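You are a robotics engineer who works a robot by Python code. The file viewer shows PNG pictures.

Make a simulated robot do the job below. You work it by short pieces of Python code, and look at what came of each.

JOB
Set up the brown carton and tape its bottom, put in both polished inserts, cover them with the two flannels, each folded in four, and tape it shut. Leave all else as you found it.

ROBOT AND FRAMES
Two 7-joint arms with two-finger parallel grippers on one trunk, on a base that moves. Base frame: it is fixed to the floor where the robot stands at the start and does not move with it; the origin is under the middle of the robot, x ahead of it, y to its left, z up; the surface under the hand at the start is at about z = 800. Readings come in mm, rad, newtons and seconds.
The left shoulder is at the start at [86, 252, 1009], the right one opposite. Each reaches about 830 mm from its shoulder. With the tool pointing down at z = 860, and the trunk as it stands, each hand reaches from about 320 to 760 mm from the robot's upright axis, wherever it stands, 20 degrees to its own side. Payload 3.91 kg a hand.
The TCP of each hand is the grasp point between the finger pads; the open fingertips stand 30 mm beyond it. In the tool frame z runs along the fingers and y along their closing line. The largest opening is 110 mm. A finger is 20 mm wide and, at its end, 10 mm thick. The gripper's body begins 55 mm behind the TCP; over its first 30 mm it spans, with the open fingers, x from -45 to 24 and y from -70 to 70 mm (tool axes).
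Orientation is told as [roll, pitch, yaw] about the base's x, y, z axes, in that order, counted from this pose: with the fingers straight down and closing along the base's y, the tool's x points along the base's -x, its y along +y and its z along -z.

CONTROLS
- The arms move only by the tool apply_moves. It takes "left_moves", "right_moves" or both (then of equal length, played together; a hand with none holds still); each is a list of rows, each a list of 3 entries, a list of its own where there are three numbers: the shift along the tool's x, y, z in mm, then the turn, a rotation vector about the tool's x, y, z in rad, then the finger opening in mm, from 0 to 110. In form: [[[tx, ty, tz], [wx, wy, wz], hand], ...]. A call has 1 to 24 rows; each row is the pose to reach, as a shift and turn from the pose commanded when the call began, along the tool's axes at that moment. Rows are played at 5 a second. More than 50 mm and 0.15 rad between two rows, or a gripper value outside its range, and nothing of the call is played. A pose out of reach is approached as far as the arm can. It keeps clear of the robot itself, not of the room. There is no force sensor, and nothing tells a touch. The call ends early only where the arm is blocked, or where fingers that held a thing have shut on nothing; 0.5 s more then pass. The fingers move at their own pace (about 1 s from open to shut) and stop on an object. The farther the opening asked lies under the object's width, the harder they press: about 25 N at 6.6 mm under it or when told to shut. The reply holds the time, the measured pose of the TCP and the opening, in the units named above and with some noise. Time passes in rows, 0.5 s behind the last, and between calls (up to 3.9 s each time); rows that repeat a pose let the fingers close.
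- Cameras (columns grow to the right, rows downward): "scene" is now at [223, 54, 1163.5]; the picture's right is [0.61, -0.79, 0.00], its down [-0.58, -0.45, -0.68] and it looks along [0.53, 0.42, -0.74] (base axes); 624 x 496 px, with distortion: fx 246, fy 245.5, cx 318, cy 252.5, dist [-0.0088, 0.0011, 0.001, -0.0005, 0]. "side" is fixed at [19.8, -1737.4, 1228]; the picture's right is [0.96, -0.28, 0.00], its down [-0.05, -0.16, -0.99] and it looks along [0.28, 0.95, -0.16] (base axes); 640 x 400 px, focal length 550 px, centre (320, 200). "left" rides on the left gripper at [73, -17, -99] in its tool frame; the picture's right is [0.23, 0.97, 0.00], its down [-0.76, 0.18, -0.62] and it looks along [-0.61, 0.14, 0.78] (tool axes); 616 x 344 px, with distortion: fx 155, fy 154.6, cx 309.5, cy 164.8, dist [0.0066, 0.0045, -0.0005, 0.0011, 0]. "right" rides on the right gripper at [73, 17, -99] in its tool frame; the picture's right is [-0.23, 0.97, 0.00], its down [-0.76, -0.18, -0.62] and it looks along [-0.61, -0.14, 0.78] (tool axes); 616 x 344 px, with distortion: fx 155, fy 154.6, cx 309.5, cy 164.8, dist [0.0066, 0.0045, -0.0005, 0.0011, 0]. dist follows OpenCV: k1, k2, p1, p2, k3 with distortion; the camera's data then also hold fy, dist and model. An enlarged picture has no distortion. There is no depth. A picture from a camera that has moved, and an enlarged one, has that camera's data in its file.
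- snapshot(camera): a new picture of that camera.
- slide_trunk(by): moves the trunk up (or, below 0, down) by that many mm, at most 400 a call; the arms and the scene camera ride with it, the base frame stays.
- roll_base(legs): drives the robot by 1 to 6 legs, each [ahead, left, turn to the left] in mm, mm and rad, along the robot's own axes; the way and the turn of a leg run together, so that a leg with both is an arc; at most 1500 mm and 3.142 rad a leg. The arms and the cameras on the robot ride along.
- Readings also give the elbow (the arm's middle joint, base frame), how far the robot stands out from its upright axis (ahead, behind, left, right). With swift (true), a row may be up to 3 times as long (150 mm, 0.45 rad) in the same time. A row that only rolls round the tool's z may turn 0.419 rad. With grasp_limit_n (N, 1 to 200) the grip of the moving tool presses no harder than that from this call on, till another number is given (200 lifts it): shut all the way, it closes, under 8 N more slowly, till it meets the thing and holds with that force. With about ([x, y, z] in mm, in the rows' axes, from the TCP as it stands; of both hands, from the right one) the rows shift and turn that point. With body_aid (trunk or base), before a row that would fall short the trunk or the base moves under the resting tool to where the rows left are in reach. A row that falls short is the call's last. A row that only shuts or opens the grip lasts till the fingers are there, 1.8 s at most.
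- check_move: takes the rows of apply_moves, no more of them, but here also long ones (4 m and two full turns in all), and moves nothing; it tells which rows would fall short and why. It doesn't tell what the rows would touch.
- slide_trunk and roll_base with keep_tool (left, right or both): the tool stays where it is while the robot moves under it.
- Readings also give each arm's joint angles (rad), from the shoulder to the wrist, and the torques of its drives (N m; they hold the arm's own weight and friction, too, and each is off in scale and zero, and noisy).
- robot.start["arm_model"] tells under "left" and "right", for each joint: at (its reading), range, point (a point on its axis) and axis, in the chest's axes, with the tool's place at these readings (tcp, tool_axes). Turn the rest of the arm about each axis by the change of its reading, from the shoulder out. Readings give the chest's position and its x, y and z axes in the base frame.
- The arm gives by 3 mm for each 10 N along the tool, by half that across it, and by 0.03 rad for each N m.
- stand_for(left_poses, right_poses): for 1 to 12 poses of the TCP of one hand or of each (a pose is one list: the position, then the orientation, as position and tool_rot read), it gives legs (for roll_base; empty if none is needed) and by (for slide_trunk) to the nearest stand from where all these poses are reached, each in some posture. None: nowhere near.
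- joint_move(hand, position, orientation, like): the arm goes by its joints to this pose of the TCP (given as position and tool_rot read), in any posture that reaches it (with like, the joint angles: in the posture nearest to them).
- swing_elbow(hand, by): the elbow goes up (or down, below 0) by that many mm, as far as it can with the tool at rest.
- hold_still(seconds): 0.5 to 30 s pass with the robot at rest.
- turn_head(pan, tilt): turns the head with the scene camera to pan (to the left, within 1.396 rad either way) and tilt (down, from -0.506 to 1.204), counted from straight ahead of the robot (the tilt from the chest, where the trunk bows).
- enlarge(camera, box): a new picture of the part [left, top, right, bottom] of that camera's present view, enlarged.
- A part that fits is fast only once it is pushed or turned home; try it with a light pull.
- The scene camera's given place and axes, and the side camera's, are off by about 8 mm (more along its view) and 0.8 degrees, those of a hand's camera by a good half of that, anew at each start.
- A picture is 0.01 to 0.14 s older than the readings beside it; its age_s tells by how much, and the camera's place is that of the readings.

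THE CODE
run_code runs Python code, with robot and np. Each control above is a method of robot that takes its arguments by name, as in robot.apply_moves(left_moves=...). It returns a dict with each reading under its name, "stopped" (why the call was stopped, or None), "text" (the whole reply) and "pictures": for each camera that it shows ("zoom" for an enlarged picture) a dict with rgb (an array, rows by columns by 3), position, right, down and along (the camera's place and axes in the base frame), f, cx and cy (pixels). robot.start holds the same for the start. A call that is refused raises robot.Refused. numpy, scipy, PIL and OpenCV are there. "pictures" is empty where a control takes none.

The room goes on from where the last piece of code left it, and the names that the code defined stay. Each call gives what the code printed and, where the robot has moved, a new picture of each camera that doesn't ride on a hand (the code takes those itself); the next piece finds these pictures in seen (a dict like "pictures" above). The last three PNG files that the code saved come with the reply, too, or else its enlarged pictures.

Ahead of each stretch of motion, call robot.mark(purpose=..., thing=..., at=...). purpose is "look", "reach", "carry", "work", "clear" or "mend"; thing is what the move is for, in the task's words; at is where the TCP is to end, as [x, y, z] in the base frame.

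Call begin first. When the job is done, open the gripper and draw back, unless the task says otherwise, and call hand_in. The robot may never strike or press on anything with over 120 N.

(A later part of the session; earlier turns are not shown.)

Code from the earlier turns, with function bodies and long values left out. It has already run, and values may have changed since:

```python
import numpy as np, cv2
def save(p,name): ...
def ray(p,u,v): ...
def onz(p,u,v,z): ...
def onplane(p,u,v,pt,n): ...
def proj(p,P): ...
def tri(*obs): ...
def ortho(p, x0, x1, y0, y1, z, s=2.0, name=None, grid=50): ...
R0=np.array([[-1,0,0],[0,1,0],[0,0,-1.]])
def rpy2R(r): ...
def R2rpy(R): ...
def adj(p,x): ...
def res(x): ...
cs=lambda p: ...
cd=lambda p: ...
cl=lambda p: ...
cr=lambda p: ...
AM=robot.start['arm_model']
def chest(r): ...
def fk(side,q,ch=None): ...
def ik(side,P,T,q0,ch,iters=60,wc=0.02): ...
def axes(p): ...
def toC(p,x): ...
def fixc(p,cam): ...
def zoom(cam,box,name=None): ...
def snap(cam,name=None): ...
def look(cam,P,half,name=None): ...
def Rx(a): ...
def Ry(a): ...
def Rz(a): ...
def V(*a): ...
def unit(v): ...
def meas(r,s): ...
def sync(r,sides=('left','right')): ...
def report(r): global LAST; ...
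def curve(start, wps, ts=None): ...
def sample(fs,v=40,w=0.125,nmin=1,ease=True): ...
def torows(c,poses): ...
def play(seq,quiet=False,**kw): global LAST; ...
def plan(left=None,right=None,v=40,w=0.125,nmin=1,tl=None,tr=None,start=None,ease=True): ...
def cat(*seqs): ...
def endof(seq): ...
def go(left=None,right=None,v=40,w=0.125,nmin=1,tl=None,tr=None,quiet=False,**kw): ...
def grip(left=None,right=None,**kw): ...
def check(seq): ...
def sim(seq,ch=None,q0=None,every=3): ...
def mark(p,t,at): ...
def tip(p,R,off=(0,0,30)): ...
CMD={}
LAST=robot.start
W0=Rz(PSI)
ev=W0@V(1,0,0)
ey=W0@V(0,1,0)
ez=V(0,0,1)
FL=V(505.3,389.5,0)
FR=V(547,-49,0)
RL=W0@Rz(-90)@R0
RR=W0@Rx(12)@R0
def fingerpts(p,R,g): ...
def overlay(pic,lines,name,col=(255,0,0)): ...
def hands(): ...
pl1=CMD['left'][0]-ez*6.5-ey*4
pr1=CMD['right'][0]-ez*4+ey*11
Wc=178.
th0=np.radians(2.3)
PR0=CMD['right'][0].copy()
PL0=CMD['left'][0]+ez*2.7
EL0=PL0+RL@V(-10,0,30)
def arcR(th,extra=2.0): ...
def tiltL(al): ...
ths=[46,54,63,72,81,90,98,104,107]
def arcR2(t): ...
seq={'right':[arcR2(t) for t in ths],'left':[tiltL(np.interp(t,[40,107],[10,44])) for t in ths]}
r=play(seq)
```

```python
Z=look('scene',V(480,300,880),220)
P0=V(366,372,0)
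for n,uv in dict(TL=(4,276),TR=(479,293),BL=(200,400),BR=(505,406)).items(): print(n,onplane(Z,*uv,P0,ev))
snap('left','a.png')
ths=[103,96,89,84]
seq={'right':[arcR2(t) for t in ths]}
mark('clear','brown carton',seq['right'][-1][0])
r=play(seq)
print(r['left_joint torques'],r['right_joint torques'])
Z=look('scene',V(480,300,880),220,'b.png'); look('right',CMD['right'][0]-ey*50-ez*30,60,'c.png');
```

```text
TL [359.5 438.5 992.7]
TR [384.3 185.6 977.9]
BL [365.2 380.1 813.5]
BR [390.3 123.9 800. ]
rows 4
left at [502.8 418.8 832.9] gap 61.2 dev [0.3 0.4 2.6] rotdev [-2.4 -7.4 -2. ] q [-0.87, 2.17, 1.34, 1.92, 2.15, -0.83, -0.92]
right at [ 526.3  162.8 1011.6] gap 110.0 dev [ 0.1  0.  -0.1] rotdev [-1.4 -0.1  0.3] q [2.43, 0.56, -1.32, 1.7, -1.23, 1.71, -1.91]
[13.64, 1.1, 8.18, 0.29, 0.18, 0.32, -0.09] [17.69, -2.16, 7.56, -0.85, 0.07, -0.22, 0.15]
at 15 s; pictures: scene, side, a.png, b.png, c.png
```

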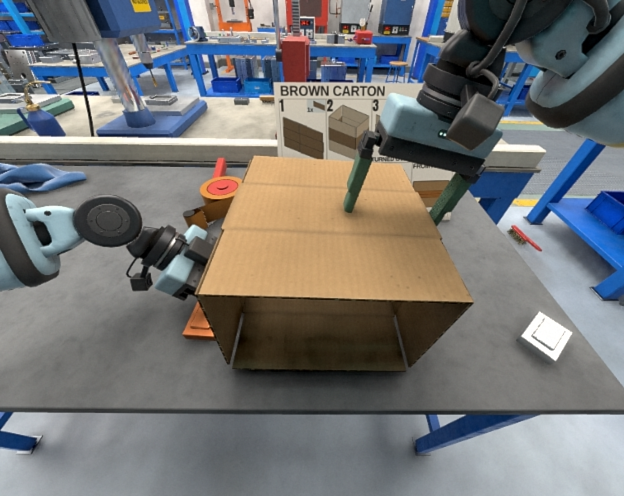

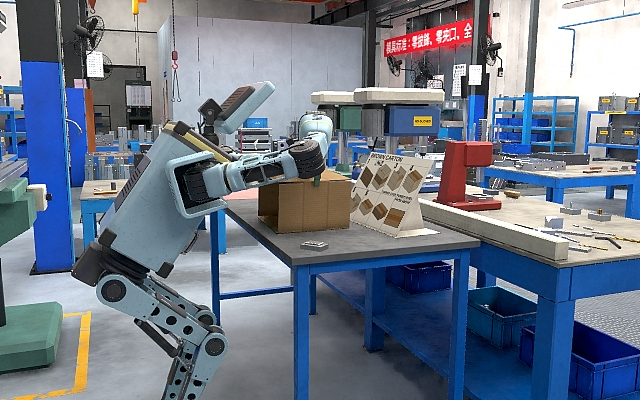

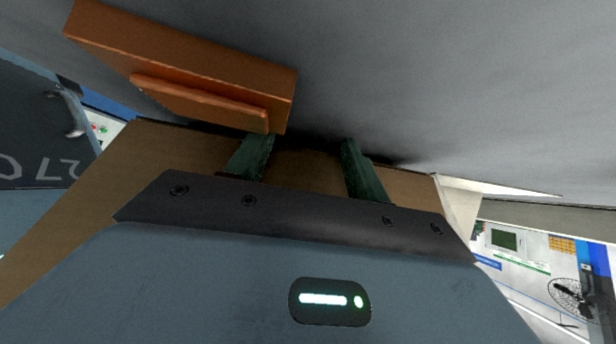

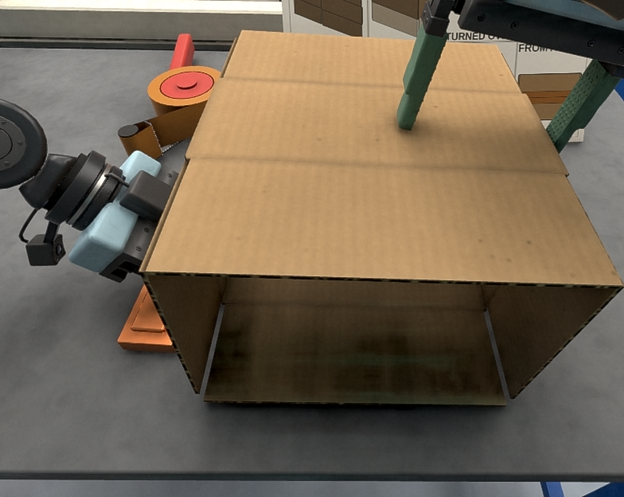

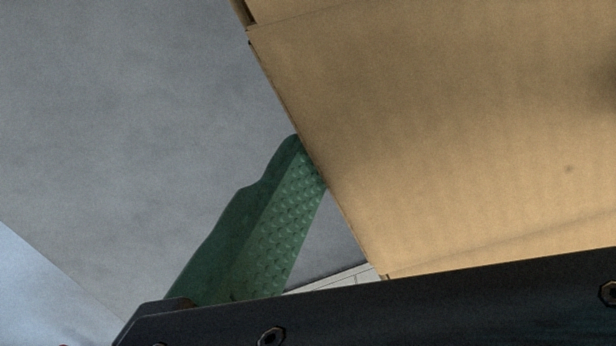

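```python
ths=[79,72,65,60]
seq={'right':[arcR2(t) for t in ths]}
mark('clear','brown carton',seq['right'][-1][0])
r=play(seq)
print(r['left_joint torques'],r['right_joint torques'])
Z=look('scene',V(480,220,880),240,'b.png'); look('right',CMD['right'][0]-ey*50-ez*30,60,'c.png');
```

```text
rows 4
left at [502.8 418.7 832.9] gap 61.2 dev [0.3 0.3 2.6] rotdev [-1.4 -7.3 -2. ] q [-0.87, 2.17, 1.34, 1.92, 2.15, -0.83, -0.92]
right at [532.9  93.7 990.2] gap 110.0 dev [-0.2  1.  -0.1] rotdev [1.6 0.2 0.3] q [2.37, 0.74, -1.3, 1.79, -1.25, 1.73, -2.01]
[13.61, 1.36, 8.11, 0.13, 0.14, 0.41, -0.06] [17.7, -2.39, 7.94, 0.1, -0.05, -0.21, 0.16]
at 16 s; pictures: scene, side, b.png, c.png
```

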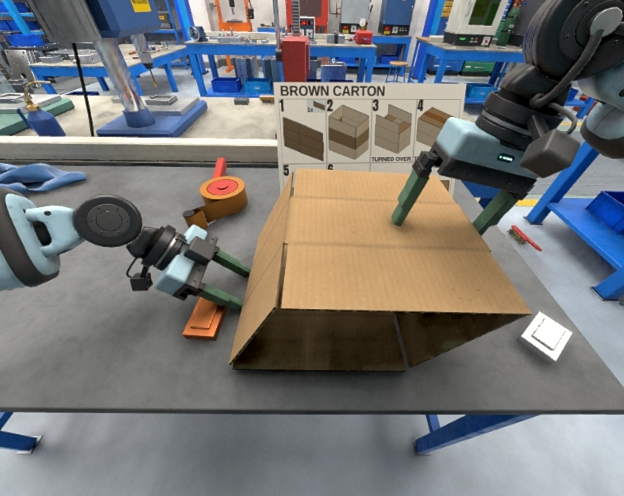

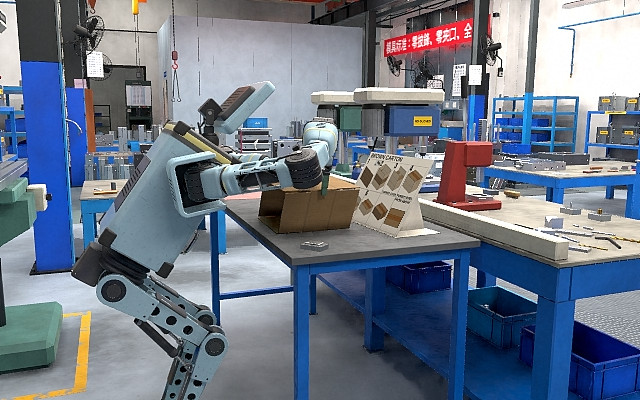

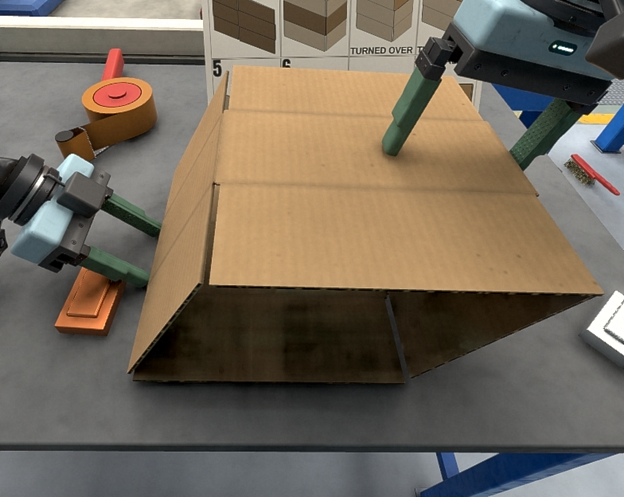

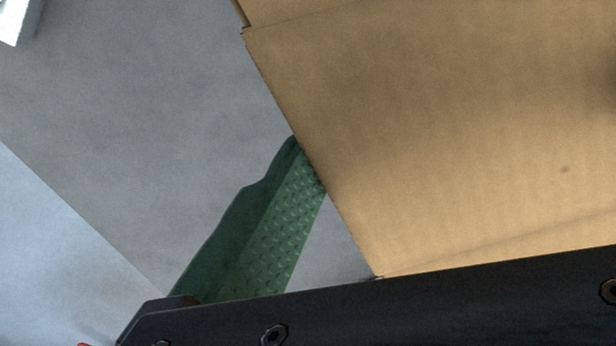

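```python
Za=look('scene',V(400,220,880),150,'a.png'); Zb=look('side',V(520,150,880),130,'b.png'); Zc=snap('right','c.png')
```

```text
at 16 s; pictures: a.png, b.png, c.png
```

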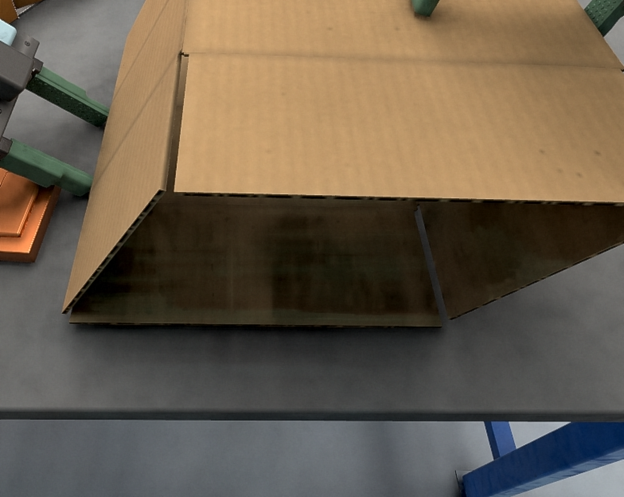

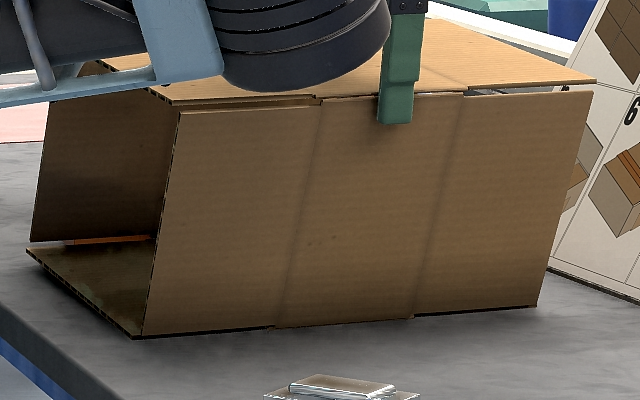

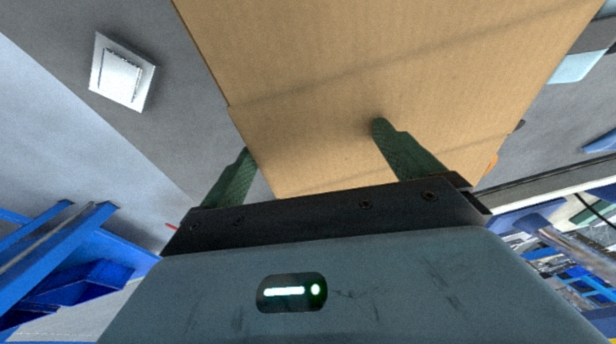

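```python
print('BL',*tri((Za,70,322),(Zb,25,250)))
print('BR',*tri((Za,441,325),(Zb,134,335)))
print('TRn',*tri((Z,602,294),(Zb,171,100)))
print('hinge n',*tri((Z,538,195),(Zb,318,97),(Zc,227,107)))
print('hinge f',*tri((Z,495,122),(Zb,463,91)))
print('TRf',*tri((Zc,275,199),(Zb,597,79)))
p,R=meas(LAST,'right'); print('tips',p+R@V(0,-55,30),p+R@V(0,55,30))
print('right tip outer corners',onplane(Zb,378,123,p+R@V(0,-64,30),ey),onplane(Zb,411,122,p+R@V(0,-64,30),ey), p+R@V(10,-64,30),p+R@V(-10,-64,30))
```

```text
BL [363.3 374.9 814.9] [0.8, 0.8]
BR [390.2 124.4 805.3] [0.0, 0.0]
TRn [397.3  41.  966.9] [0.1, 0.1]
hinge n [488.5  44.2 964.8] [0.4, 1.0, 1.3]
hinge f [585.2  49.7 966.4] [2.3, 2.3]
TRf [647.6  38.7 950.2] [28.5, 28.5]
tips [537.5  46.4 949.3] [527.  153.5 972.4]
right tip outer corners [525.4  36.4 948.7] [547.1  38.5 948.2] [528.5  36.7 947.5] [548.4  38.7 947.5]
at 16 s; pictures: none, as the robot has not moved
```

```python
SH=60.
L1p=[CMD['left'][0].copy(),CMD['left'][1].copy(),60]
TIP0=CMD['right'][0]+RR@V(0,-55,30); vR=TIP0@ev
def Rpose(tipp,tilt,g=110):
    R=W0@Rx(tilt)@R0; return [tip(tipp,R,(0,-55,30)),R,g]
H0u=82.2-SH; H0z=803.3
def overpose(th,d=13.5,press=1.5):
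    t=np.radians(th); ztop=H0z+180*np.sin(t)+1.7
    z=ztop-d; u=H0u+(z-H0z)/np.tan(np.pi-t)-1.7/np.sin(t)
    return Rpose(ev*vR+ey*u+ez*z,np.degrees(np.arcsin((d-press)/110)))
Rs=[];Ls=[]
for t,s,tl in [(63,8,12),(69,24,12),(76,40,11.5),(83,53,10.5),(88,60,9.2),(90,60,8.3)]:
    tp=arcR2(t)[0]+RR@V(0,-55,30)-ey*s
    Rs.append(Rpose(tp,tl)); Ls.append([L1p[0]-ey*s+ez*2.3,L1p[1],60])
print(Rs[-1][0]+Rs[-1][1]@V(0,-55,30), overpose(90)[0]+overpose(90)[1]@V(0,-55,30))
s1={'left':Ls,'right':Rs}
RLh=W0@Rx(-85)@R0
e=endof(s1)
s2=plan(left=[(e['left'][0]+ey*50+ez*35,e['left'][1],65),(V(492,480,915),W0@Rx(-62)@Rz(-50)@R0,85),(V(487,545,905),RLh,100)],start=e)
n=len(s2['left']); print(n)
s2['right']=[overpose(t) for t in np.interp(np.arange(n),[0,1,3,n-1],[90,90,92,112])]
seq=cat(s1,s2)
check(seq); sim(seq)
```

```text
[534.9  74.3 971.9] [535.   73.1 971.5]
17
left 23 left hand would fall short: row 21, 22, 23 (row 21: joint 1, 5 at its end (1 is at the shoulder); short by 8.0 mm and 0.122 rad; another posture of the arm reaches the last pose; with body_aid the robot looks for a place from which the rows are in reach)
right 23 every row is in reach
left 0 p [503. 410. 833.] err 0 0.00 [-0.83, 2.19, 1.29, 1.92, 2.17, -0.8, -0.91] elbow [ 271.  750. 1029.] wrist [490. 542. 969.]
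left 3 p [508. 366. 833.] err 0 0.00 [-0.77, 2.32, 1.21, 1.92, 2.17, -0.7, -0.82] elbow [ 301.  725. 1045.] wrist [495. 497. 969.]
left 6 p [507. 378. 846.] err 0 0.00 [-0.73, 2.29, 1.21, 1.92, 2.21, -0.73, -0.85] elbow [ 291.  732. 1051.] wrist [494. 509. 983.]
left 9 p [498. 446. 897.] err 0 0.00 [-0.65, 2.1, 1.22, 1.9, 2.42, -0.91, -0.86] elbow [ 238.  767. 1057.] wrist [ 487.  588. 1022.]
left 12 p [494. 468. 912.] err 0 0.00 [-0.65, 2.02, 1.2, 1.87, 2.61, -0.92, -0.72] elbow [ 214.  780. 1050.] wrist [ 480.  627. 1015.]
left 15 p [490. 495. 915.] err 0 0.00 [-0.69, 1.94, 1.18, 1.83, 2.81, -0.95, -0.62] elbow [ 192.  790. 1036.] wrist [472. 669. 990.]
left 18 p [488. 522. 913.] err 0 0.00 [-1.11, 1.88, 1.61, 1.76, 2.83, -1.06, -0.34] elbow [176. 796. 991.] wrist [470. 704. 961.]
left 19 p [488. 529. 911.] err 6 0.14 [-0.8, 1.85, 1.3, 1.8, 2.83, -1.03, -0.22] elbow [ 169.  798. 1019.] wrist [461. 705. 980.]
left 20 p [487. 536. 909.] err 13 0.22 [-0.66, 1.82, 1.15, 1.83, 2.83, -1.0, -0.11] elbow [ 157.  801. 1029.] wrist [449. 710. 985.]
left 21 p [487. 543. 906.] err 19 0.28 [-0.58, 1.79, 1.06, 1.86, 2.83, -0.98, -0.0] elbow [ 145.  804. 1032.] wrist [437. 716. 985.]
left 22 p [487. 545. 905.] err 23 0.31 [-0.52, 1.77, 1.0, 1.88, 2.83, -0.96, 0.04] elbow [ 137.  805. 1033.] wrist [429. 718. 984.]
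right 0 p [533.  93. 995.] err 0 0.00 [2.37, 0.74, -1.29, 1.78, -1.24, 1.74, -2.01] elbow [ 407. -202. 1066.] wrist [ 537.   54. 1180.]
right 3 p [ 532.  108. 1010.] err 0 0.00 [2.4, 0.68, -1.29, 1.74, -1.24, 1.78, -1.98] elbow [ 415. -184. 1077.] wrist [ 535.   74. 1197.]
right 6 p [ 530.  124. 1007.] err 0 0.00 [2.43, 0.61, -1.32, 1.72, -1.26, 1.81, -1.94] elbow [ 423. -163. 1086.] wrist [ 532.  104. 1196.]
right 9 p [ 529.  130. 1007.] err 0 0.00 [2.43, 0.6, -1.33, 1.72, -1.26, 1.8, -1.94] elbow [ 425. -159. 1088.] wrist [ 531.  109. 1196.]
right 12 p [ 528.  143. 1006.] err 0 0.00 [2.44, 0.56, -1.34, 1.71, -1.26, 1.79, -1.92] elbow [ 429. -149. 1090.] wrist [ 530.  123. 1195.]
right 15 p [ 527.  157. 1004.] err 0 0.00 [2.44, 0.53, -1.35, 1.7, -1.26, 1.78, -1.9] elbow [ 432. -139. 1091.] wrist [ 529.  136. 1193.]
right 18 p [ 526.  170. 1000.] err 0 0.00 [2.44, 0.5, -1.36, 1.69, -1.26, 1.76, -1.88] elbow [ 435. -129. 1092.] wrist [ 528.  149. 1189.]
right 21 p [524. 182. 996.] err 0 0.00 [2.44, 0.47, -1.37, 1.68, -1.27, 1.75, -1.87] elbow [ 439. -119. 1092.] wrist [ 526.  162. 1185.]
right 22 p [524. 186. 994.] err 0 0.00 [2.44, 0.46, -1.37, 1.67, -1.27, 1.74, -1.86] elbow [ 440. -116. 1092.] wrist [ 526.  166. 1183.]
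at 16 s; pictures: scene, side
```

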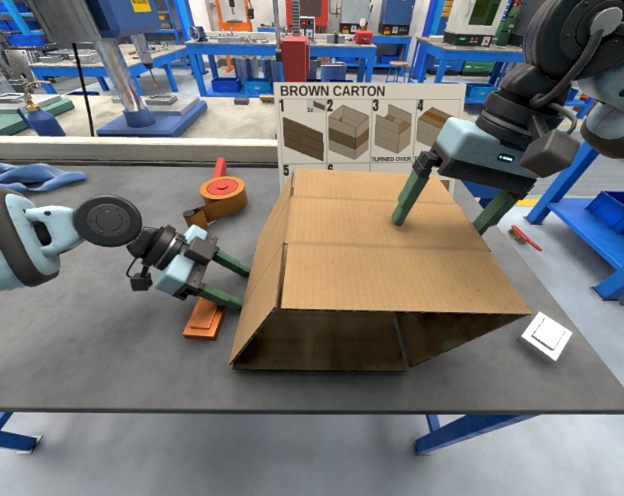

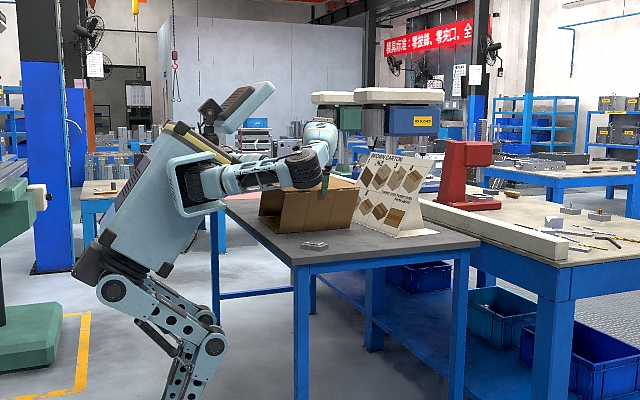

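```python
def margin(side,q):
    lo,hi=np.array(AM[side]['range']).T; return np.minimum(q-lo,hi-q).min()
def branches(side,P,T,ch=None,n=60,seed=0):
    ch=ch or chest(LAST); rng=np.random.default_rng(seed); lo,hi=np.array(AM[side]['range']).T; out=[]
    for i in range(n):
        q,e,er,pts=ik(side,P,T,lo+(hi-lo)*rng.random(7),ch,iters=80)
        if e<2 and er<0.01: out.append((margin(side,q),q,pts[3]))
    out.sort(key=lambda x:-x[0]); keep=[]
    for m,q,el in out:
        if all(np.abs(q-k[1]).max()>0.6 for k in keep): keep.append((m,q,el))
    return keep
for nm,P,T in [('L press',V(510,365,893),W0@Rx(-90)@R0),('L press up',V(510,400,960),W0@Ry(90)@Rx(-90)@R0),('L down',V(500,400,900),W0@R0)]:
    print(nm)
    for m,q,el in branches('left',P,T)[:7]: print('  %.2f'%m,np.round(q,2).tolist(),np.round(el))
for nm,P,T in [('R press',V(540,40,893),W0@Rx(90)@R0),('R press up',V(540,80,960),W0@Ry(90)@Rx(90)@R0)]:
    print(nm)
    for m,q,el in branches('right',P,T)[:7]: print('  %.2f'%m,np.round(q,2).tolist(),np.round(el))
```

```text
L press
  0.67 [1.09, 0.47, -0.3, 1.84, 1.97, -1.18, 0.6] [228. 634. 754.]
  0.53 [1.04, 0.25, -0.1, 1.84, -1.35, 1.41, -2.47] [232. 572. 727.]
  0.29 [-0.75, 2.28, 0.93, 1.84, 0.58, 0.78, 2.4] [ 289.  735. 1039.]
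  0.23 [-0.66, 2.33, 0.8, 1.84, -2.43, -0.83, -0.84] [ 297.  725. 1061.]
  0.22 [1.29, 0.76, -0.71, 1.84, -0.79, 0.88, -2.78] [233. 709. 825.]
  0.19 [1.98, 0.96, -1.65, 1.84, 0.07, 0.69, 2.81] [264. 751. 962.]
  0.12 [2.25, 0.91, -2.01, 1.84, -2.74, -0.73, -0.6] [ 279.  745. 1011.]
L press up
  0.65 [1.32, 0.78, -0.53, 1.87, -0.83, 0.99, -1.02] [238. 716. 837.]
  0.65 [2.14, 1.05, -1.67, 1.87, 0.07, 0.76, -1.75] [243. 768. 998.]
  0.65 [1.23, 0.62, -0.33, 1.87, 2.13, -1.14, 2.25] [243. 679. 800.]
  0.39 [-0.59, 2.18, 0.94, 1.87, 0.47, 0.83, -2.08] [ 254.  755. 1067.]
  0.31 [-0.49, 2.23, 0.79, 1.87, -2.55, -0.87, 0.96] [ 259.  747. 1089.]
  0.28 [1.19, 0.04, 0.18, 1.87, -1.47, 1.73, -0.69] [281. 517. 746.]
  0.21 [2.56, 0.96, -2.22, 1.87, -2.66, -0.83, 1.05] [ 255.  755. 1069.]
L down
  0.37 [2.37, 0.6, -1.56, 1.84, -1.39, 1.64, -1.89] [ 348.  668. 1063.]
  0.32 [2.64, 0.56, -1.9, 1.84, 1.92, -1.4, 1.18] [ 333.  657. 1131.]
  0.15 [2.13, 0.57, -1.26, 1.84, 1.6, -1.86, 1.27] [ 359.  660. 1002.]
R press
  0.54 [1.01, 0.58, -0.02, 1.73, 2.14, -1.47, 0.52] [ 282. -192.  763.]
  0.48 [-0.6, 2.08, 0.72, 1.73, 0.43, 1.1, 2.51] [ 332. -287. 1051.]
  0.36 [1.01, 0.6, -0.04, 1.73, -0.98, 1.45, -2.64] [ 281. -197.  766.]
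  0.33 [-0.45, 2.2, 0.47, 1.73, -2.54, -1.17, -0.77] [ 347. -266. 1085.]
  0.08 [1.81, 1.19, -1.43, 1.73, -0.06, 1.03, 2.92] [ 301. -307.  956.]
  0.03 [2.41, 1.12, -2.23, 1.73, -2.83, -1.07, -0.53] [ 323. -296. 1029.]
R press up
  0.69 [1.22, 0.79, -0.33, 1.82, -0.82, 1.16, -1.02] [ 311. -237.  826.]
  0.69 [1.81, 1.14, -1.25, 1.82, -0.17, 0.91, -1.54] [ 314. -298.  958.]
  0.65 [1.18, 0.68, -0.21, 1.82, 2.21, -1.26, 2.21] [ 314. -212.  802.]
  0.45 [-0.45, 2.12, 0.74, 1.82, 0.48, 0.99, -2.09] [ 332. -280. 1083.]
  0.35 [-0.32, 2.22, 0.53, 1.82, -2.5, -1.06, 0.92] [ 339. -262. 1115.]
  0.23 [1.19, 0.14, 0.26, 1.82, -1.36, 1.78, -0.7] [337. -60. 750.]
  0.08 [2.58, 1.08, -2.23, 1.82, -2.78, -0.95, 1.15] [ 328. -289. 1060.]
at 16 s; pictures: none, as the robot has not moved
```

```python
s2=plan(left=[(e_['left'][0]+ey*55+ez*40,e_['left'][1],65),(V(480,580,985),e_['left'][1],100)],start=e_) if False else None
e_=endof(s1)
s2=plan(left=[(e_['left'][0]+ey*55+ez*40,e_['left'][1],65),(V(480,580,985),e_['left'][1],100)],start=e_)
n=len(s2['left'])
s2['right']=[overpose(t) for t in np.interp(np.arange(n),[0,1,3,n-1],[90,90,94,114])]
seq=cat(s1,s2); check(seq)
mark('work','brown carton',seq['right'][-1][0])
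r=play(seq)
print(r['left_joint torques'],r['right_joint torques'])
Z=look('scene',V(480,260,880),240,'a.png'); Zb=look('side',V(520,150,890),150,'b.png'); snap('left','c.png');
```

```text
left 14 every row is in reach
right 14 every row is in reach
t: 16.8
left_position: [504.5, 409.5, 833.2]
left_tool_rot: [0.0, -0.77, -1.476]
left_finger_gap: 61.0
left_joint angles: [-0.86, 2.192, 1.333, 1.909, 2.154, -0.822, -0.895]
left_joint torques: [15.39, 0.56, 9.94, -1.09, 0.3, 0.52, -0.06]
left_elbow: [270.9, 749.8, 1020.9]
right_position: [533.3, 93.2, 995.2]
right_tool_rot: [0.208, 0.0, 0.098]
right_finger_gap: 110.0
right_joint angles: [2.389, 0.742, -1.312, 1.78, -1.234, 1.735, -2.016]
right_joint torques: [16.96, -2.62, 8.32, -0.09, 0.03, -0.15, 0.16]
right_elbow: [406.1, -201.9, 1068.9]
left joints allow a turn about the tool's z of: [2.0
STOPPED: stopped in row 3 (left hand): the arm was blocked; the commanded pose is now the measured one
left at [504.5 409.5 833.2] gap 61.0 dev [  24.5 -170.5 -151.8] rotdev [-2.  -0.2 -2.9] q [-0.86, 2.19, 1.33, 1.91, 2.15, -0.82, -0.9]
right at [533.3  93.2 995.2] gap 110.0 dev [  9.9 -98.5   3.4] rotdev [98.2  9.6  0.3] q [2.39, 0.74, -1.31, 1.78, -1.23, 1.74, -2.02]
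Traceback (most recent call last):
  File "code29", line 9, in <module>
    r=play(seq)
RuntimeError: stopped: stopped in row 3 (left hand): the arm was blocked; the commanded pose is now the measured one
at 17 s; pictures: scene, side
```

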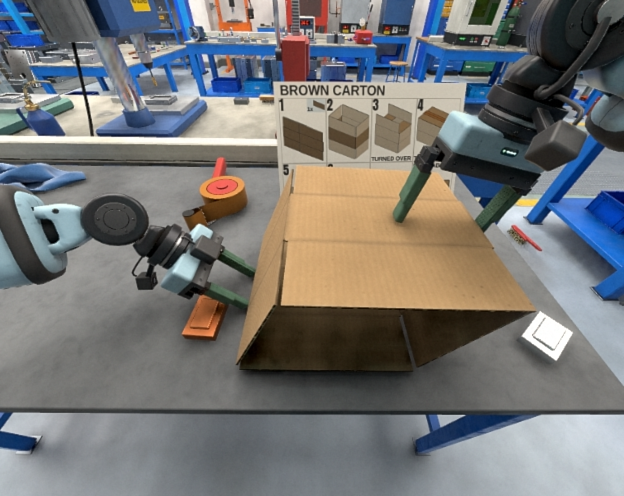

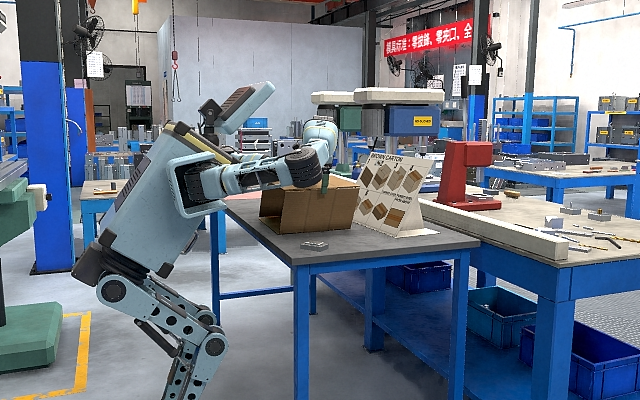

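```python
print(LAST['text'])
look('scene',V(490,430,830),70,'a.png'); look('left',V(490,400,815),70,'b.png'); look('scene',V(400,250,850),200,'c.png');
```

```text
t: 16.8
left_position: [504.5, 409.5, 833.2]
left_tool_rot: [0.0, -0.77, -1.476]
left_finger_gap: 61.0
left_joint angles: [-0.86, 2.192, 1.333, 1.909, 2.154, -0.822, -0.895]
left_joint torques: [15.39, 0.56, 9.94, -1.09, 0.3, 0.52, -0.06]
left_elbow: [270.9, 749.8, 1020.9]
right_position: [533.3, 93.2, 995.2]
right_tool_rot: [0.208, 0.0, 0.098]
right_finger_gap: 110.0
right_joint angles: [2.389, 0.742, -1.312, 1.78, -1.234, 1.735, -2.016]
right_joint torques: [16.96, -2.62, 8.32, -0.09, 0.03, -0.15, 0.16]
right_elbow: [406.1, -201.9, 1068.9]
left joints allow a turn about the tool's z of: [2.094, -4.363]
right joints allow a turn about the tool's z of: [5.236, -1.047]
trunk travel left (down, up): [-267.0, 247.0]
robot x, y, heading: [18.8, 220.5, 0.102]
stands out: [560.0, 320.0, 580.0, 530.0]
chest position: [88.3, 224.6, 1019.3]
chest axes: [[0.8122, 0.08, -0.5778], [-0.098, 0.9952, 0.0], [0.5751, 0.0566, 0.8162]]
head pan, tilt: [0.0, 0.799]
stopped in row 3 (left hand): the arm was blocked; the commanded pose is now the measured one
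at 17 s; pictures: a.png, b.png, c.png
```

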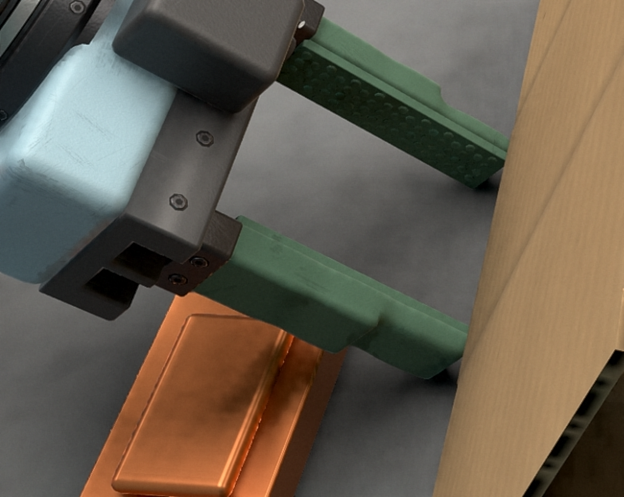

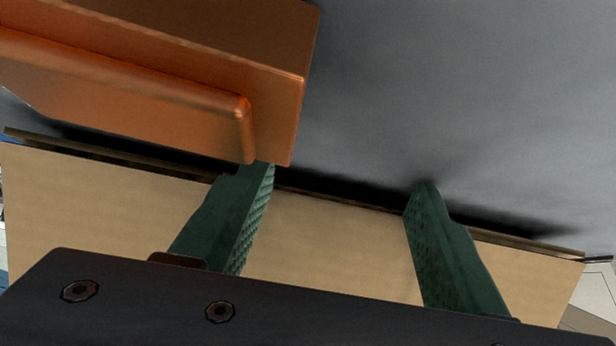

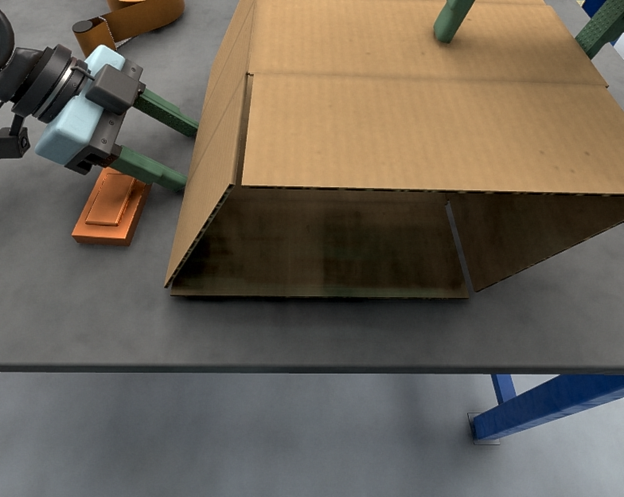

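```python
Rs=[];Ls=[]
PLn=CMD['left'][0].copy(); RLn=CMD['left'][1]
for t,s,tl,up in [(63,9,12,4),(66,16,12,4.5),(71,28,12,4.5),(77,42,11.5,4.5),(83,53,11,4.5),(88,60,10,4.5),(90,60,9.3,4.5)]:
    tp=arcR2(t)[0]+RR@V(0,-55,30)-ey*s
    Rs.append(Rpose(tp,tl)); Ls.append([PLn-ey*(s-9)+ez*up,RLn,61])
s1={'left':Ls,'right':Rs}; e_=endof(s1)
s2=plan(left=[(e_['left'][0]+ey*55+ez*40,e_['left'][1],65),(V(480,580,985),e_['left'][1],100)],start=e_)
n=len(s2['left'])
s2['right']=[overpose(t) for t in np.interp(np.arange(n),[0,1,3,n-1],[90,90,94,114])]
seq=cat(s1,s2)
mark('work','brown carton',seq['right'][-1][0])
r=play(seq)
print(r['left_joint torques'],r['right_joint torques'])
Z=look('scene',V(480,260,880),240,'a.png'); Zb=look('side',V(520,150,890),150,'b.png'); snap('left','c.png');
```

```text
rows 15
left at [479.  580.8 985.6] gap 100.2 dev [-1.   0.8  0.6] rotdev [ 2.6 -6.2  7.3] q [-0.61, 1.89, 1.48, 1.71, 2.39, -1.41, -1.07]
right at [523.3 192.8 993.3] gap 110.0 dev [-0.1  1.1  1.5] rotdev [ 7.5  2.7 -1.7] q [2.44, 0.45, -1.38, 1.67, -1.27, 1.73, -1.85]
[12.87, 3.8, 9.32, -1.32, 0.47, 0.34, -0.08] [16.53, -1.15, 7.0, -0.58, -0.12, 0.2, 0.13]
at 20 s; pictures: scene, side, a.png, b.png, c.png
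```

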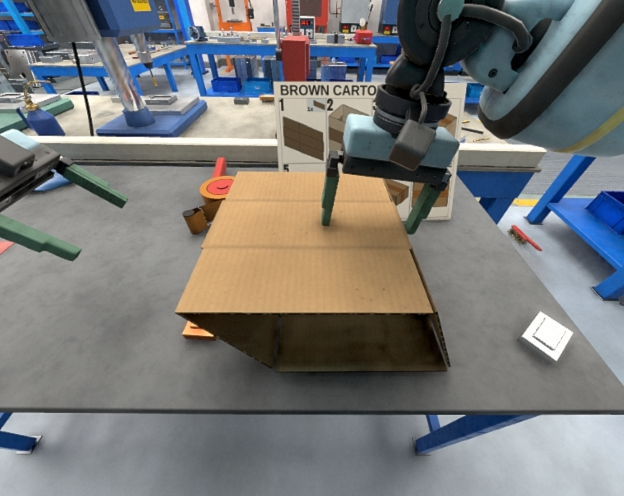

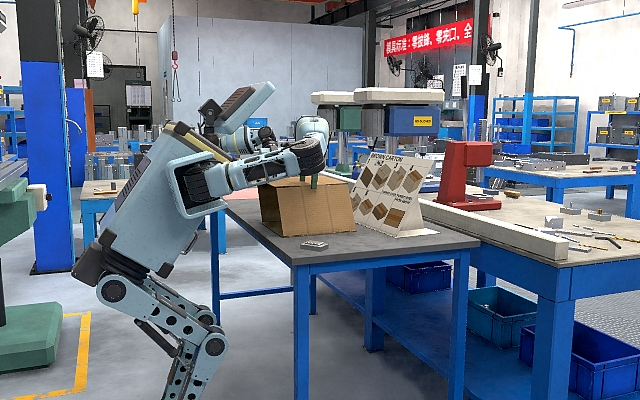

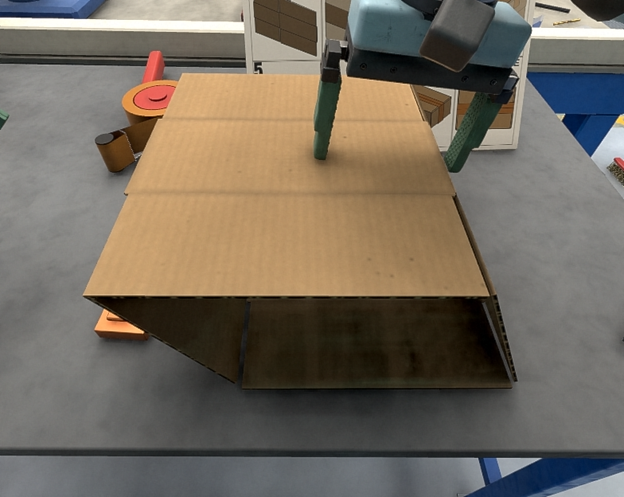

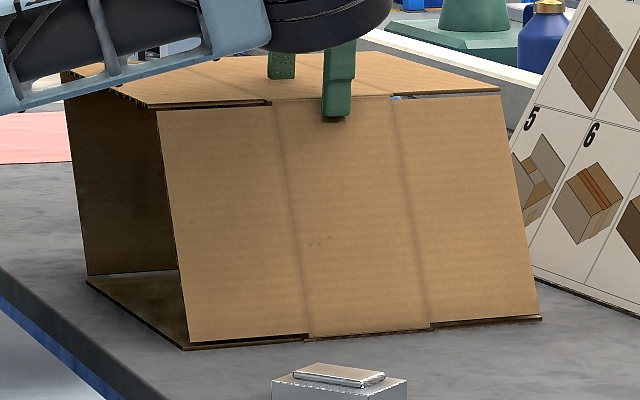

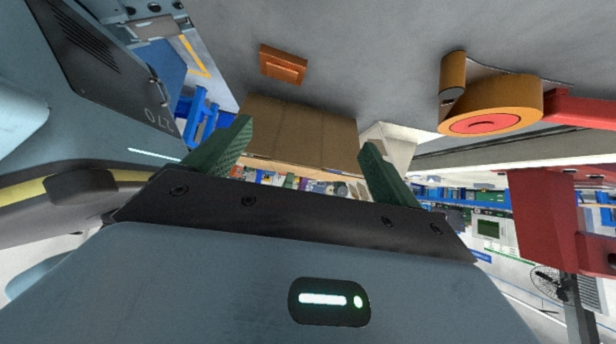

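```python
s1={'right':[overpose(t,13.5,0.8) for t in [119,127,135,142,147,149]]}
mark('work','brown carton',s1['right'][-1][0])
r=play(s1); print(r['right_joint torques'])
look('scene',V(480,260,880),240,'a.png')
s2={'right':[overpose(t,11,pr) for t,pr in [(146,-4),(139,-8),(130,-9),(120,-9),(110,-9),(100,-9),(92,-9),(86,-9),(83,-9)]]}
mark('clear','brown carton',s2['right'][-1][0])
r=play(s2); print(r['right_joint torques'])
Z=look('scene',V(480,220,880),240,'b.png'); look('right',CMD['right'][0]-ey*50-ez*30,60,'c.png');
```

```text
t: 22.1
left_position: [478.9, 580.5, 985.4]
left_tool_rot: [0.007, -0.766, -1.475]
left_finger_gap: 100.2
left_joint angles: [-0.607, 1.895, 1.482, 1.712, 2.386, -1.414, -1.07]
left_joint torques: [12.67, 3.61, 9.44, -1.03, 0.51, 0.36, -0.1]
left_elbow: [176.1, 794.1, 1050.1]
right_position: [521.2, 248.2, 959.9]
right_tool_rot: [0.112, -0.016, 0.095]
right_finger_gap: 110.0
right_joint angles: [2.403, 0.312, -1.424, 1.618, -1.342, 1.658, -1.794]
right_joint torques: [16.49, -2.05, 6.0, -0.68, 0.2, 0.01, 0.07]
right_elbow: [452.9, -66.8, 1081.0]
right joints allow a turn about the tool's z of
STOPPED: stopped in row 6 (right hand): the arm was blocked; the commanded pose is now the measured one
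left at [478.9 580.5 985.4] gap 100.2 dev [-1.1  0.5  0.4] rotdev [ 4.5 -4.6  5.9] q [-0.61, 1.9, 1.48, 1.71, 2.39, -1.41, -1.07]
right at [521.2 248.2 959.9] gap 110.0 dev [ 4.1 -8.2 39.5] rotdev [ -2.2 -16.3  -2.8] q [2.4, 0.31, -1.42, 1.62, -1.34, 1.66, -1.79]
Traceback (most recent call last):
  File "code32", line 4, in <module>
    r=play(s1); print(r['right_joint torques'])
RuntimeError: stopped: stopped in row 6 (right hand): the arm was blocked; the commanded pose is now the measured one
at 22 s; pictures: scene, side
```

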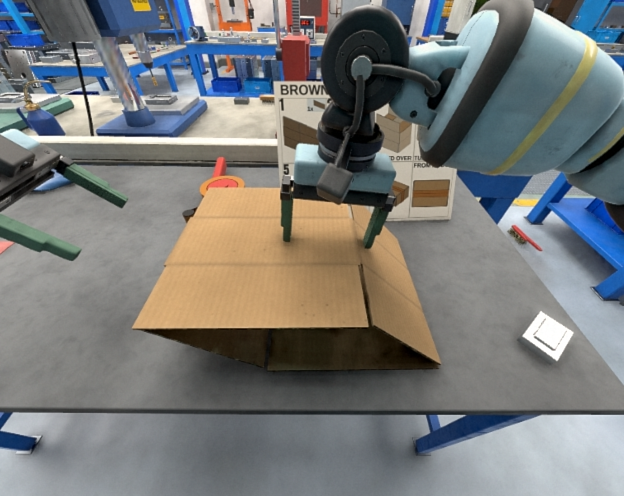

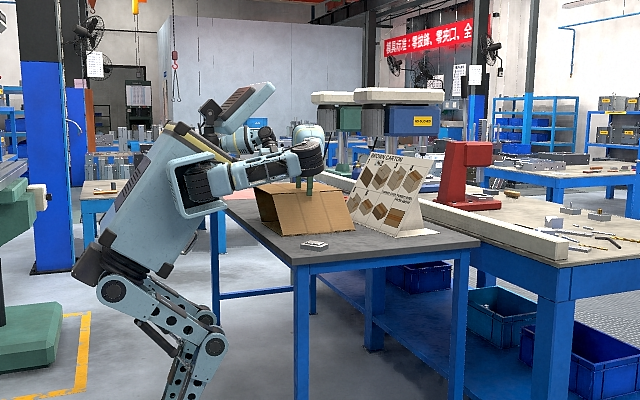

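```python
print(LAST['text'][600:])
Z=look('scene',V(480,260,860),220,'a.png'); Zb=look('side',V(520,150,890),150,'b.png'); look('left',V(500,380,850),200,'c.png');
```

```text
: [5.061, -1.222]
trunk travel left (down, up): [-267.0, 247.0]
robot x, y, heading: [18.8, 220.8, 0.102]
stands out: [560.0, 320.0, 620.0, 390.0]
chest position: [88.5, 224.7, 1018.6]
chest axes: [[0.8118, 0.0802, -0.5784], [-0.0984, 0.9951, 0.0], [0.5755, 0.0569, 0.8158]]
head pan, tilt: [0.0, 0.799]
stopped in row 6 (right hand): the arm was blocked; the commanded pose is now the measured one
at 22 s; pictures: a.png, b.png, c.png
```

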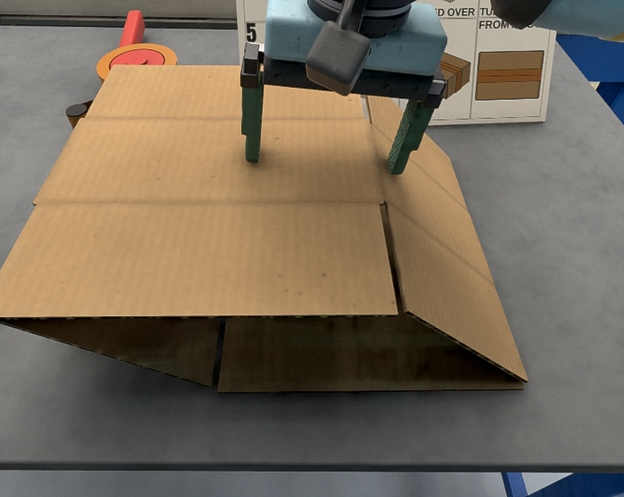

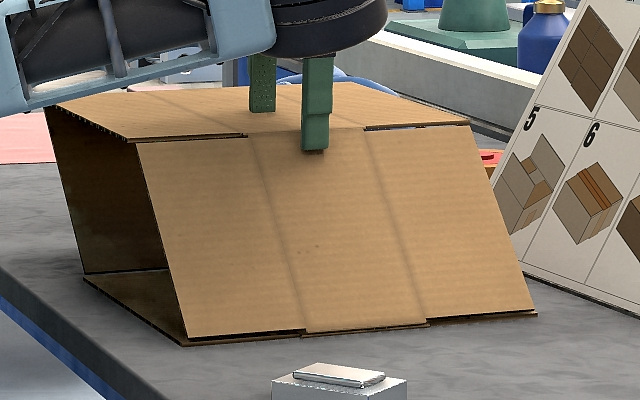

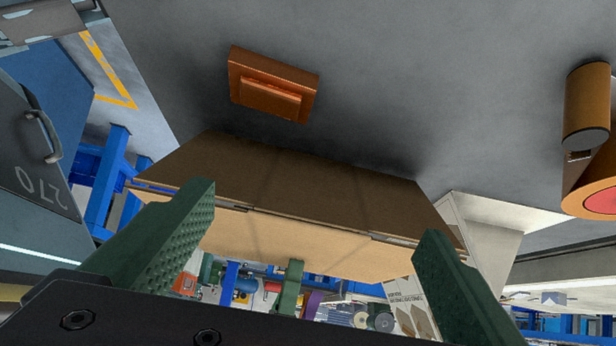

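```python
tp=CMD['right'][0]+CMD['right'][1]@V(0,-55,30)
print(tp, onz(Z,523,388,804)@ey, H0u)
H0u=onz(Z,523,388,804)@ey-3.5
s2={'right':[overpose(t,11,pr) for t,pr in [(130,-4),(124,-8),(116,-9),(107,-9),(98,-9),(90,-9),(84,-9),(81,-9)]]}
print(s2['right'][0][0],CMD['right'][0])
mark('clear','brown carton',s2['right'][-1][0])
r=play(s2); print(r['right_joint torques'])
Z=look('scene',V(480,220,880),240,'b.png'); look('right',CMD['right'][0]-ey*50-ez*30,60,'c.png');
```

```text
[526.6 197.2 923.9] 36.78782032935911 22.200000000000003
[518.6 241.1 969.1] [521.2 248.2 959.9]
rows 8
left at [479.2 580.3 985.1] gap 100.2 dev [-0.8  0.3  0.1] rotdev [ 4.5 -4.6  5.9] q [-0.61, 1.89, 1.48, 1.71, 2.39, -1.41, -1.07]
right at [ 532.2  104.  1011.6] gap 110.0 dev [ 0.4 -1.9  0.3] rotdev [-3.2  3.7 -3.7] q [2.43, 0.69, -1.31, 1.74, -1.22, 1.78, -1.99]
[17.27, -1.77, 7.35, -0.65, 0.02, -0.14, 0.13]
at 25 s; pictures: scene, side, b.png, c.png
```

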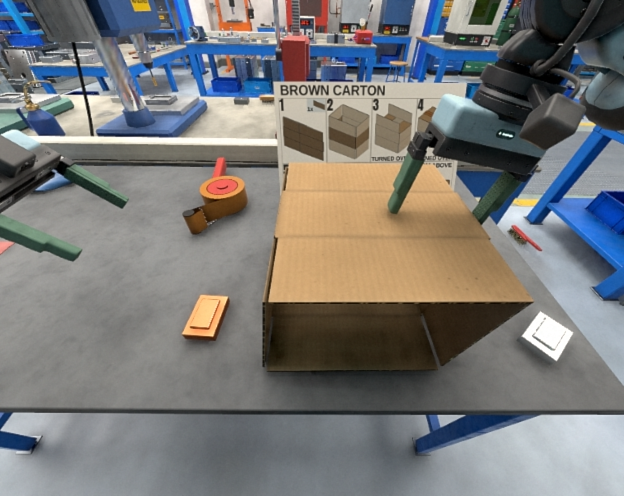

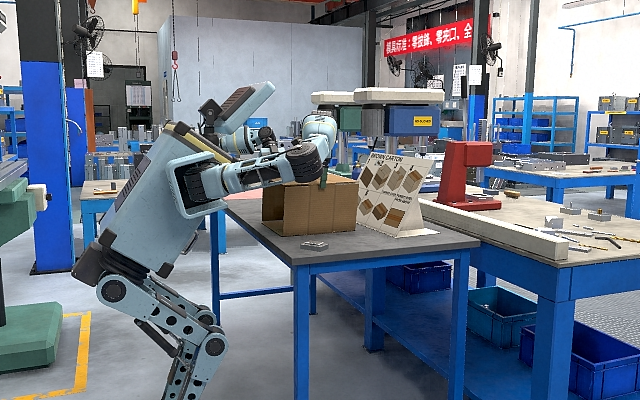

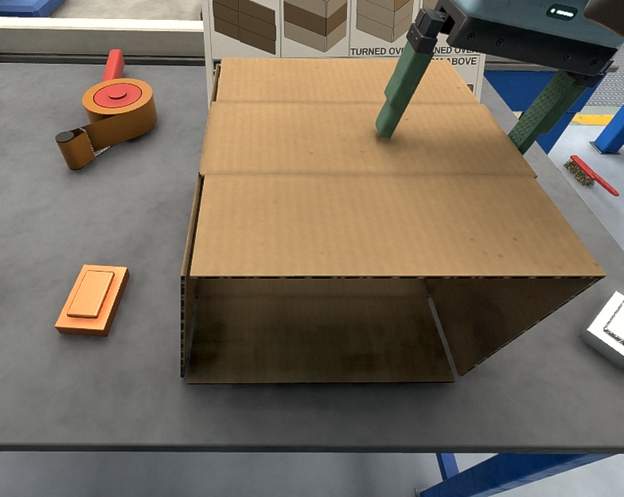

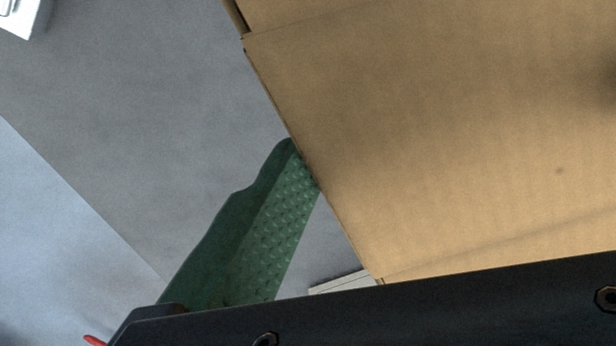

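```python
def holdpose(th,d=11,tilt=10.5):
    t=np.radians(th); ztop=H0z+180*np.sin(t)+1.7
    u=H0u-180*np.cos(t)-1.7-(d-2)*np.tan(np.radians(tilt))*0
    return Rpose(ev*vR+ey*u+ez*(ztop-d),tilt)
s2={'right':[holdpose(t) for t in (77,72,67,64)]}
print(s2['right'][0][0],CMD['right'][0])
mark('clear','brown carton',s2['right'][-1][0])
r=play(s2); print(r['right_joint torques'])
Z=look('scene',V(480,180,880),240,'b.png'); look('right',CMD['right'][0]-ey*50-ez*30,60,'c.png');
```

```text
[ 533.2   92.2 1008.9] [ 531.8  105.9 1011.3]
rows 4
left at [479.2 580.1 985.1] gap 100.2 dev [-0.8  0.1  0.1] rotdev [ 4.5 -4.6  5.9] q [-0.61, 1.89, 1.48, 1.71, 2.39, -1.41, -1.07]
right at [537.1  51.4 996.3] gap 110.0 dev [ 0.2 -2.5  1. ] rotdev [-0.5  3.  -3.7] q [2.38, 0.83, -1.29, 1.78, -1.24, 1.79, -2.09]
[16.18, -2.8, 7.31, 0.26, 0.01, 0.02, 0.09]
at 26 s; pictures: scene, side, b.png, c.png
```

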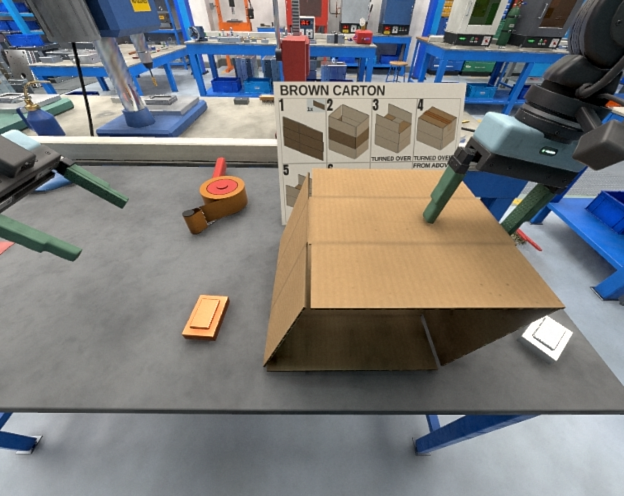

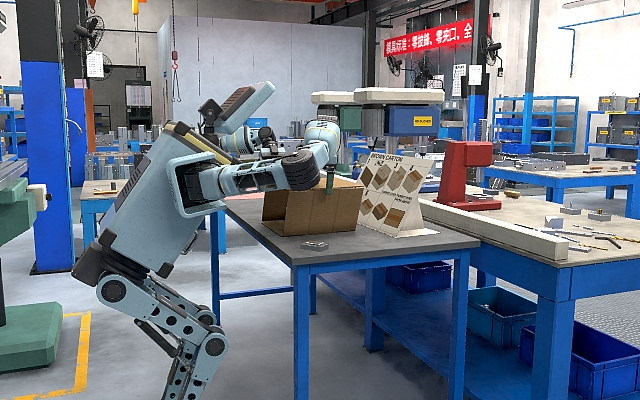

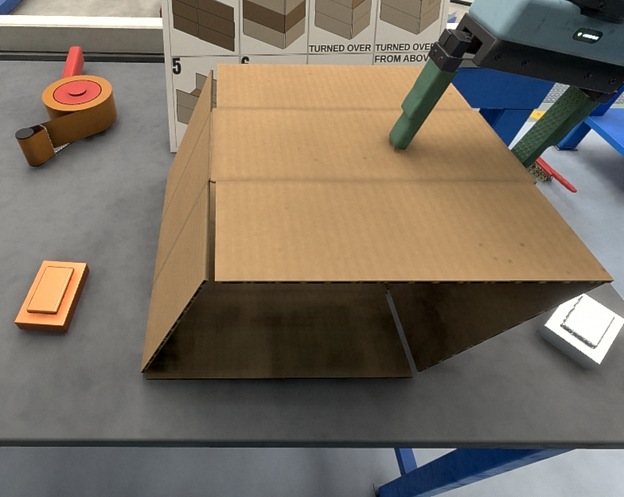

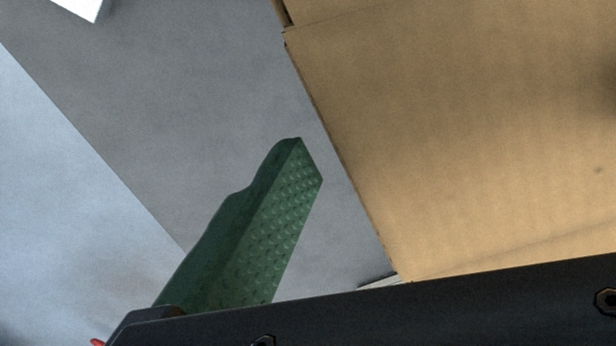

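```python
def vu(P): P=np.array(P); return np.array([P@ev,P@ey,P[2]])
def Wp(v,u,z): return ev*v+ey*u+ez*z
print('BL',vu(onz(Z,143,378,804.5)),'BR',vu(onz(Z,412,377,804.5)))
Zb=look('side',V(520,100,890),150,'b.png')
def RinL(spin,tilt=90): return W0@Rx(-tilt)@Rz(spin)@R0     # spin +90: camera up, 180: camera far
def RinR(spin,tilt=90): return W0@Rx(tilt)@Rz(-spin)@R0
print(RinL(180)[:,0],RinL(90)[:,0],RinR(180)[:,0],RinR(90)[:,0])
pL=Wp(535,440,975)
q,e,er,pts=ik('left',pL,RinL(180,80),[2.1,1.0,-1.6,1.85,0.07,0.75,-0.2],chest(LAST)); print(np.round(q,2).tolist(),e,er,pts[3])
q0=np.array(LAST['left_joint angles'])
for s in np.linspace(0,1,9):
    P,T,pts,_=fk('left',q0+(q-q0)*s,chest(LAST)); print(np.round(vu(P)),np.round(T[:,2],1),np.round(vu(pts[3])))
qLlike=q
seqR=plan(right=[(Wp(540,-55,1020),RinR(25,22),100),(Wp(540,-95,990),RinR(110,60),90),(Wp(540,-85,915),RinR(180,90),90)],w=0.14)
check(seqR); sim(seqR)
```

```text
BL [400.6 293.3 804.5] BR [401.7  38.4 804.5]
[1.  0.1 0. ] [-0. -0.  1.] [1.  0.1 0. ] [-0.  0.  1.]
[2.27, 1.24, -1.68, 1.83, -0.17, 0.99, 0.08] 0.04444248229633947 0.0001600022631890025 [ 185.8  793.5 1016.6]
[533. 531. 985.] [ 0.1 -0.7 -0.7] [ 253.  773. 1051.]
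[592. 613. 980.] [ 0.5 -0.4 -0.8] [ 215.  783. 1066.]
[625. 698. 995.] [ 0.8 -0.1 -0.6] [ 181.  792. 1060.]
[ 640.  750. 1015.] [ 0.9  0.  -0.4] [ 159.  798. 1038.]
[ 649.  749. 1033.] [ 1.  -0.  -0.1] [ 156.  799. 1010.]
[ 653.  692. 1046.] [ 1.  -0.2  0.2] [171. 797. 986.]
[ 638.  595. 1049.] [ 0.8 -0.5  0.3] [200. 791. 977.]
[ 595.  495. 1027.] [ 0.5 -0.9  0.2] [234. 782. 986.]
[535. 440. 975.] [ 0.1 -1.  -0.2] [ 262.  772. 1017.]
right 26 every row is in reach
right 0 p [ 538.   43. 1001.] err 0 0.00 [2.37, 0.85, -1.27, 1.78, -1.22, 1.78, -2.04] elbow [ 386. -233. 1061.] wrist [ 542.    2. 1186.]
right 3 p [ 543.   -3. 1020.] err 0 0.00 [2.34, 0.99, -1.2, 1.72, -1.12, 1.76, -1.81] elbow [ 357. -266. 1050.] wrist [ 550.  -74. 1196.]
right 6 p [ 545.  -20. 1017.] err 0 0.00 [2.28, 1.05, -1.16, 1.68, -1.04, 1.72, -1.5] elbow [ 344. -280. 1038.] wrist [ 559. -113. 1182.]
right 9 p [ 546.  -31. 1011.] err 0 0.00 [2.21, 1.11, -1.13, 1.65, -0.94, 1.65, -1.21] elbow [ 329. -292. 1024.] wrist [ 566. -148. 1160.]
right 12 p [ 546.  -39. 1002.] err 0 0.00 [2.1, 1.18, -1.1, 1.65, -0.82, 1.54, -0.93] elbow [ 311. -306. 1008.] wrist [ 566. -180. 1127.]
right 15 p [547. -42. 988.] err 0 0.00 [1.95, 1.25, -1.06, 1.66, -0.65, 1.39, -0.74] elbow [ 288. -319.  992.] wrist [ 562. -208. 1079.]
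right 18 p [547. -41. 968.] err 0 0.00 [1.8, 1.28, -1.04, 1.65, -0.46, 1.3, -0.57] elbow [ 277. -323.  976.] wrist [ 565. -222. 1023.]
right 21 p [546. -38. 944.] err 0 0.00 [1.69, 1.27, -1.05, 1.63, -0.31, 1.28, -0.35] elbow [ 275. -322.  962.] wrist [ 568. -225.  972.]
right 24 p [546. -33. 919.] err 0 0.00 [1.59, 1.25, -1.07, 1.62, -0.18, 1.25, -0.12] elbow [ 274. -320.  947.] wrist [ 565. -222.  922.]
right 25 p [546. -32. 915.] err 0 0.00 [1.57, 1.25, -1.07, 1.62, -0.16, 1.25, -0.08] elbow [ 273. -320.  944.] wrist [ 564. -221.  915.]
at 26 s; pictures: scene, side, b.png
```

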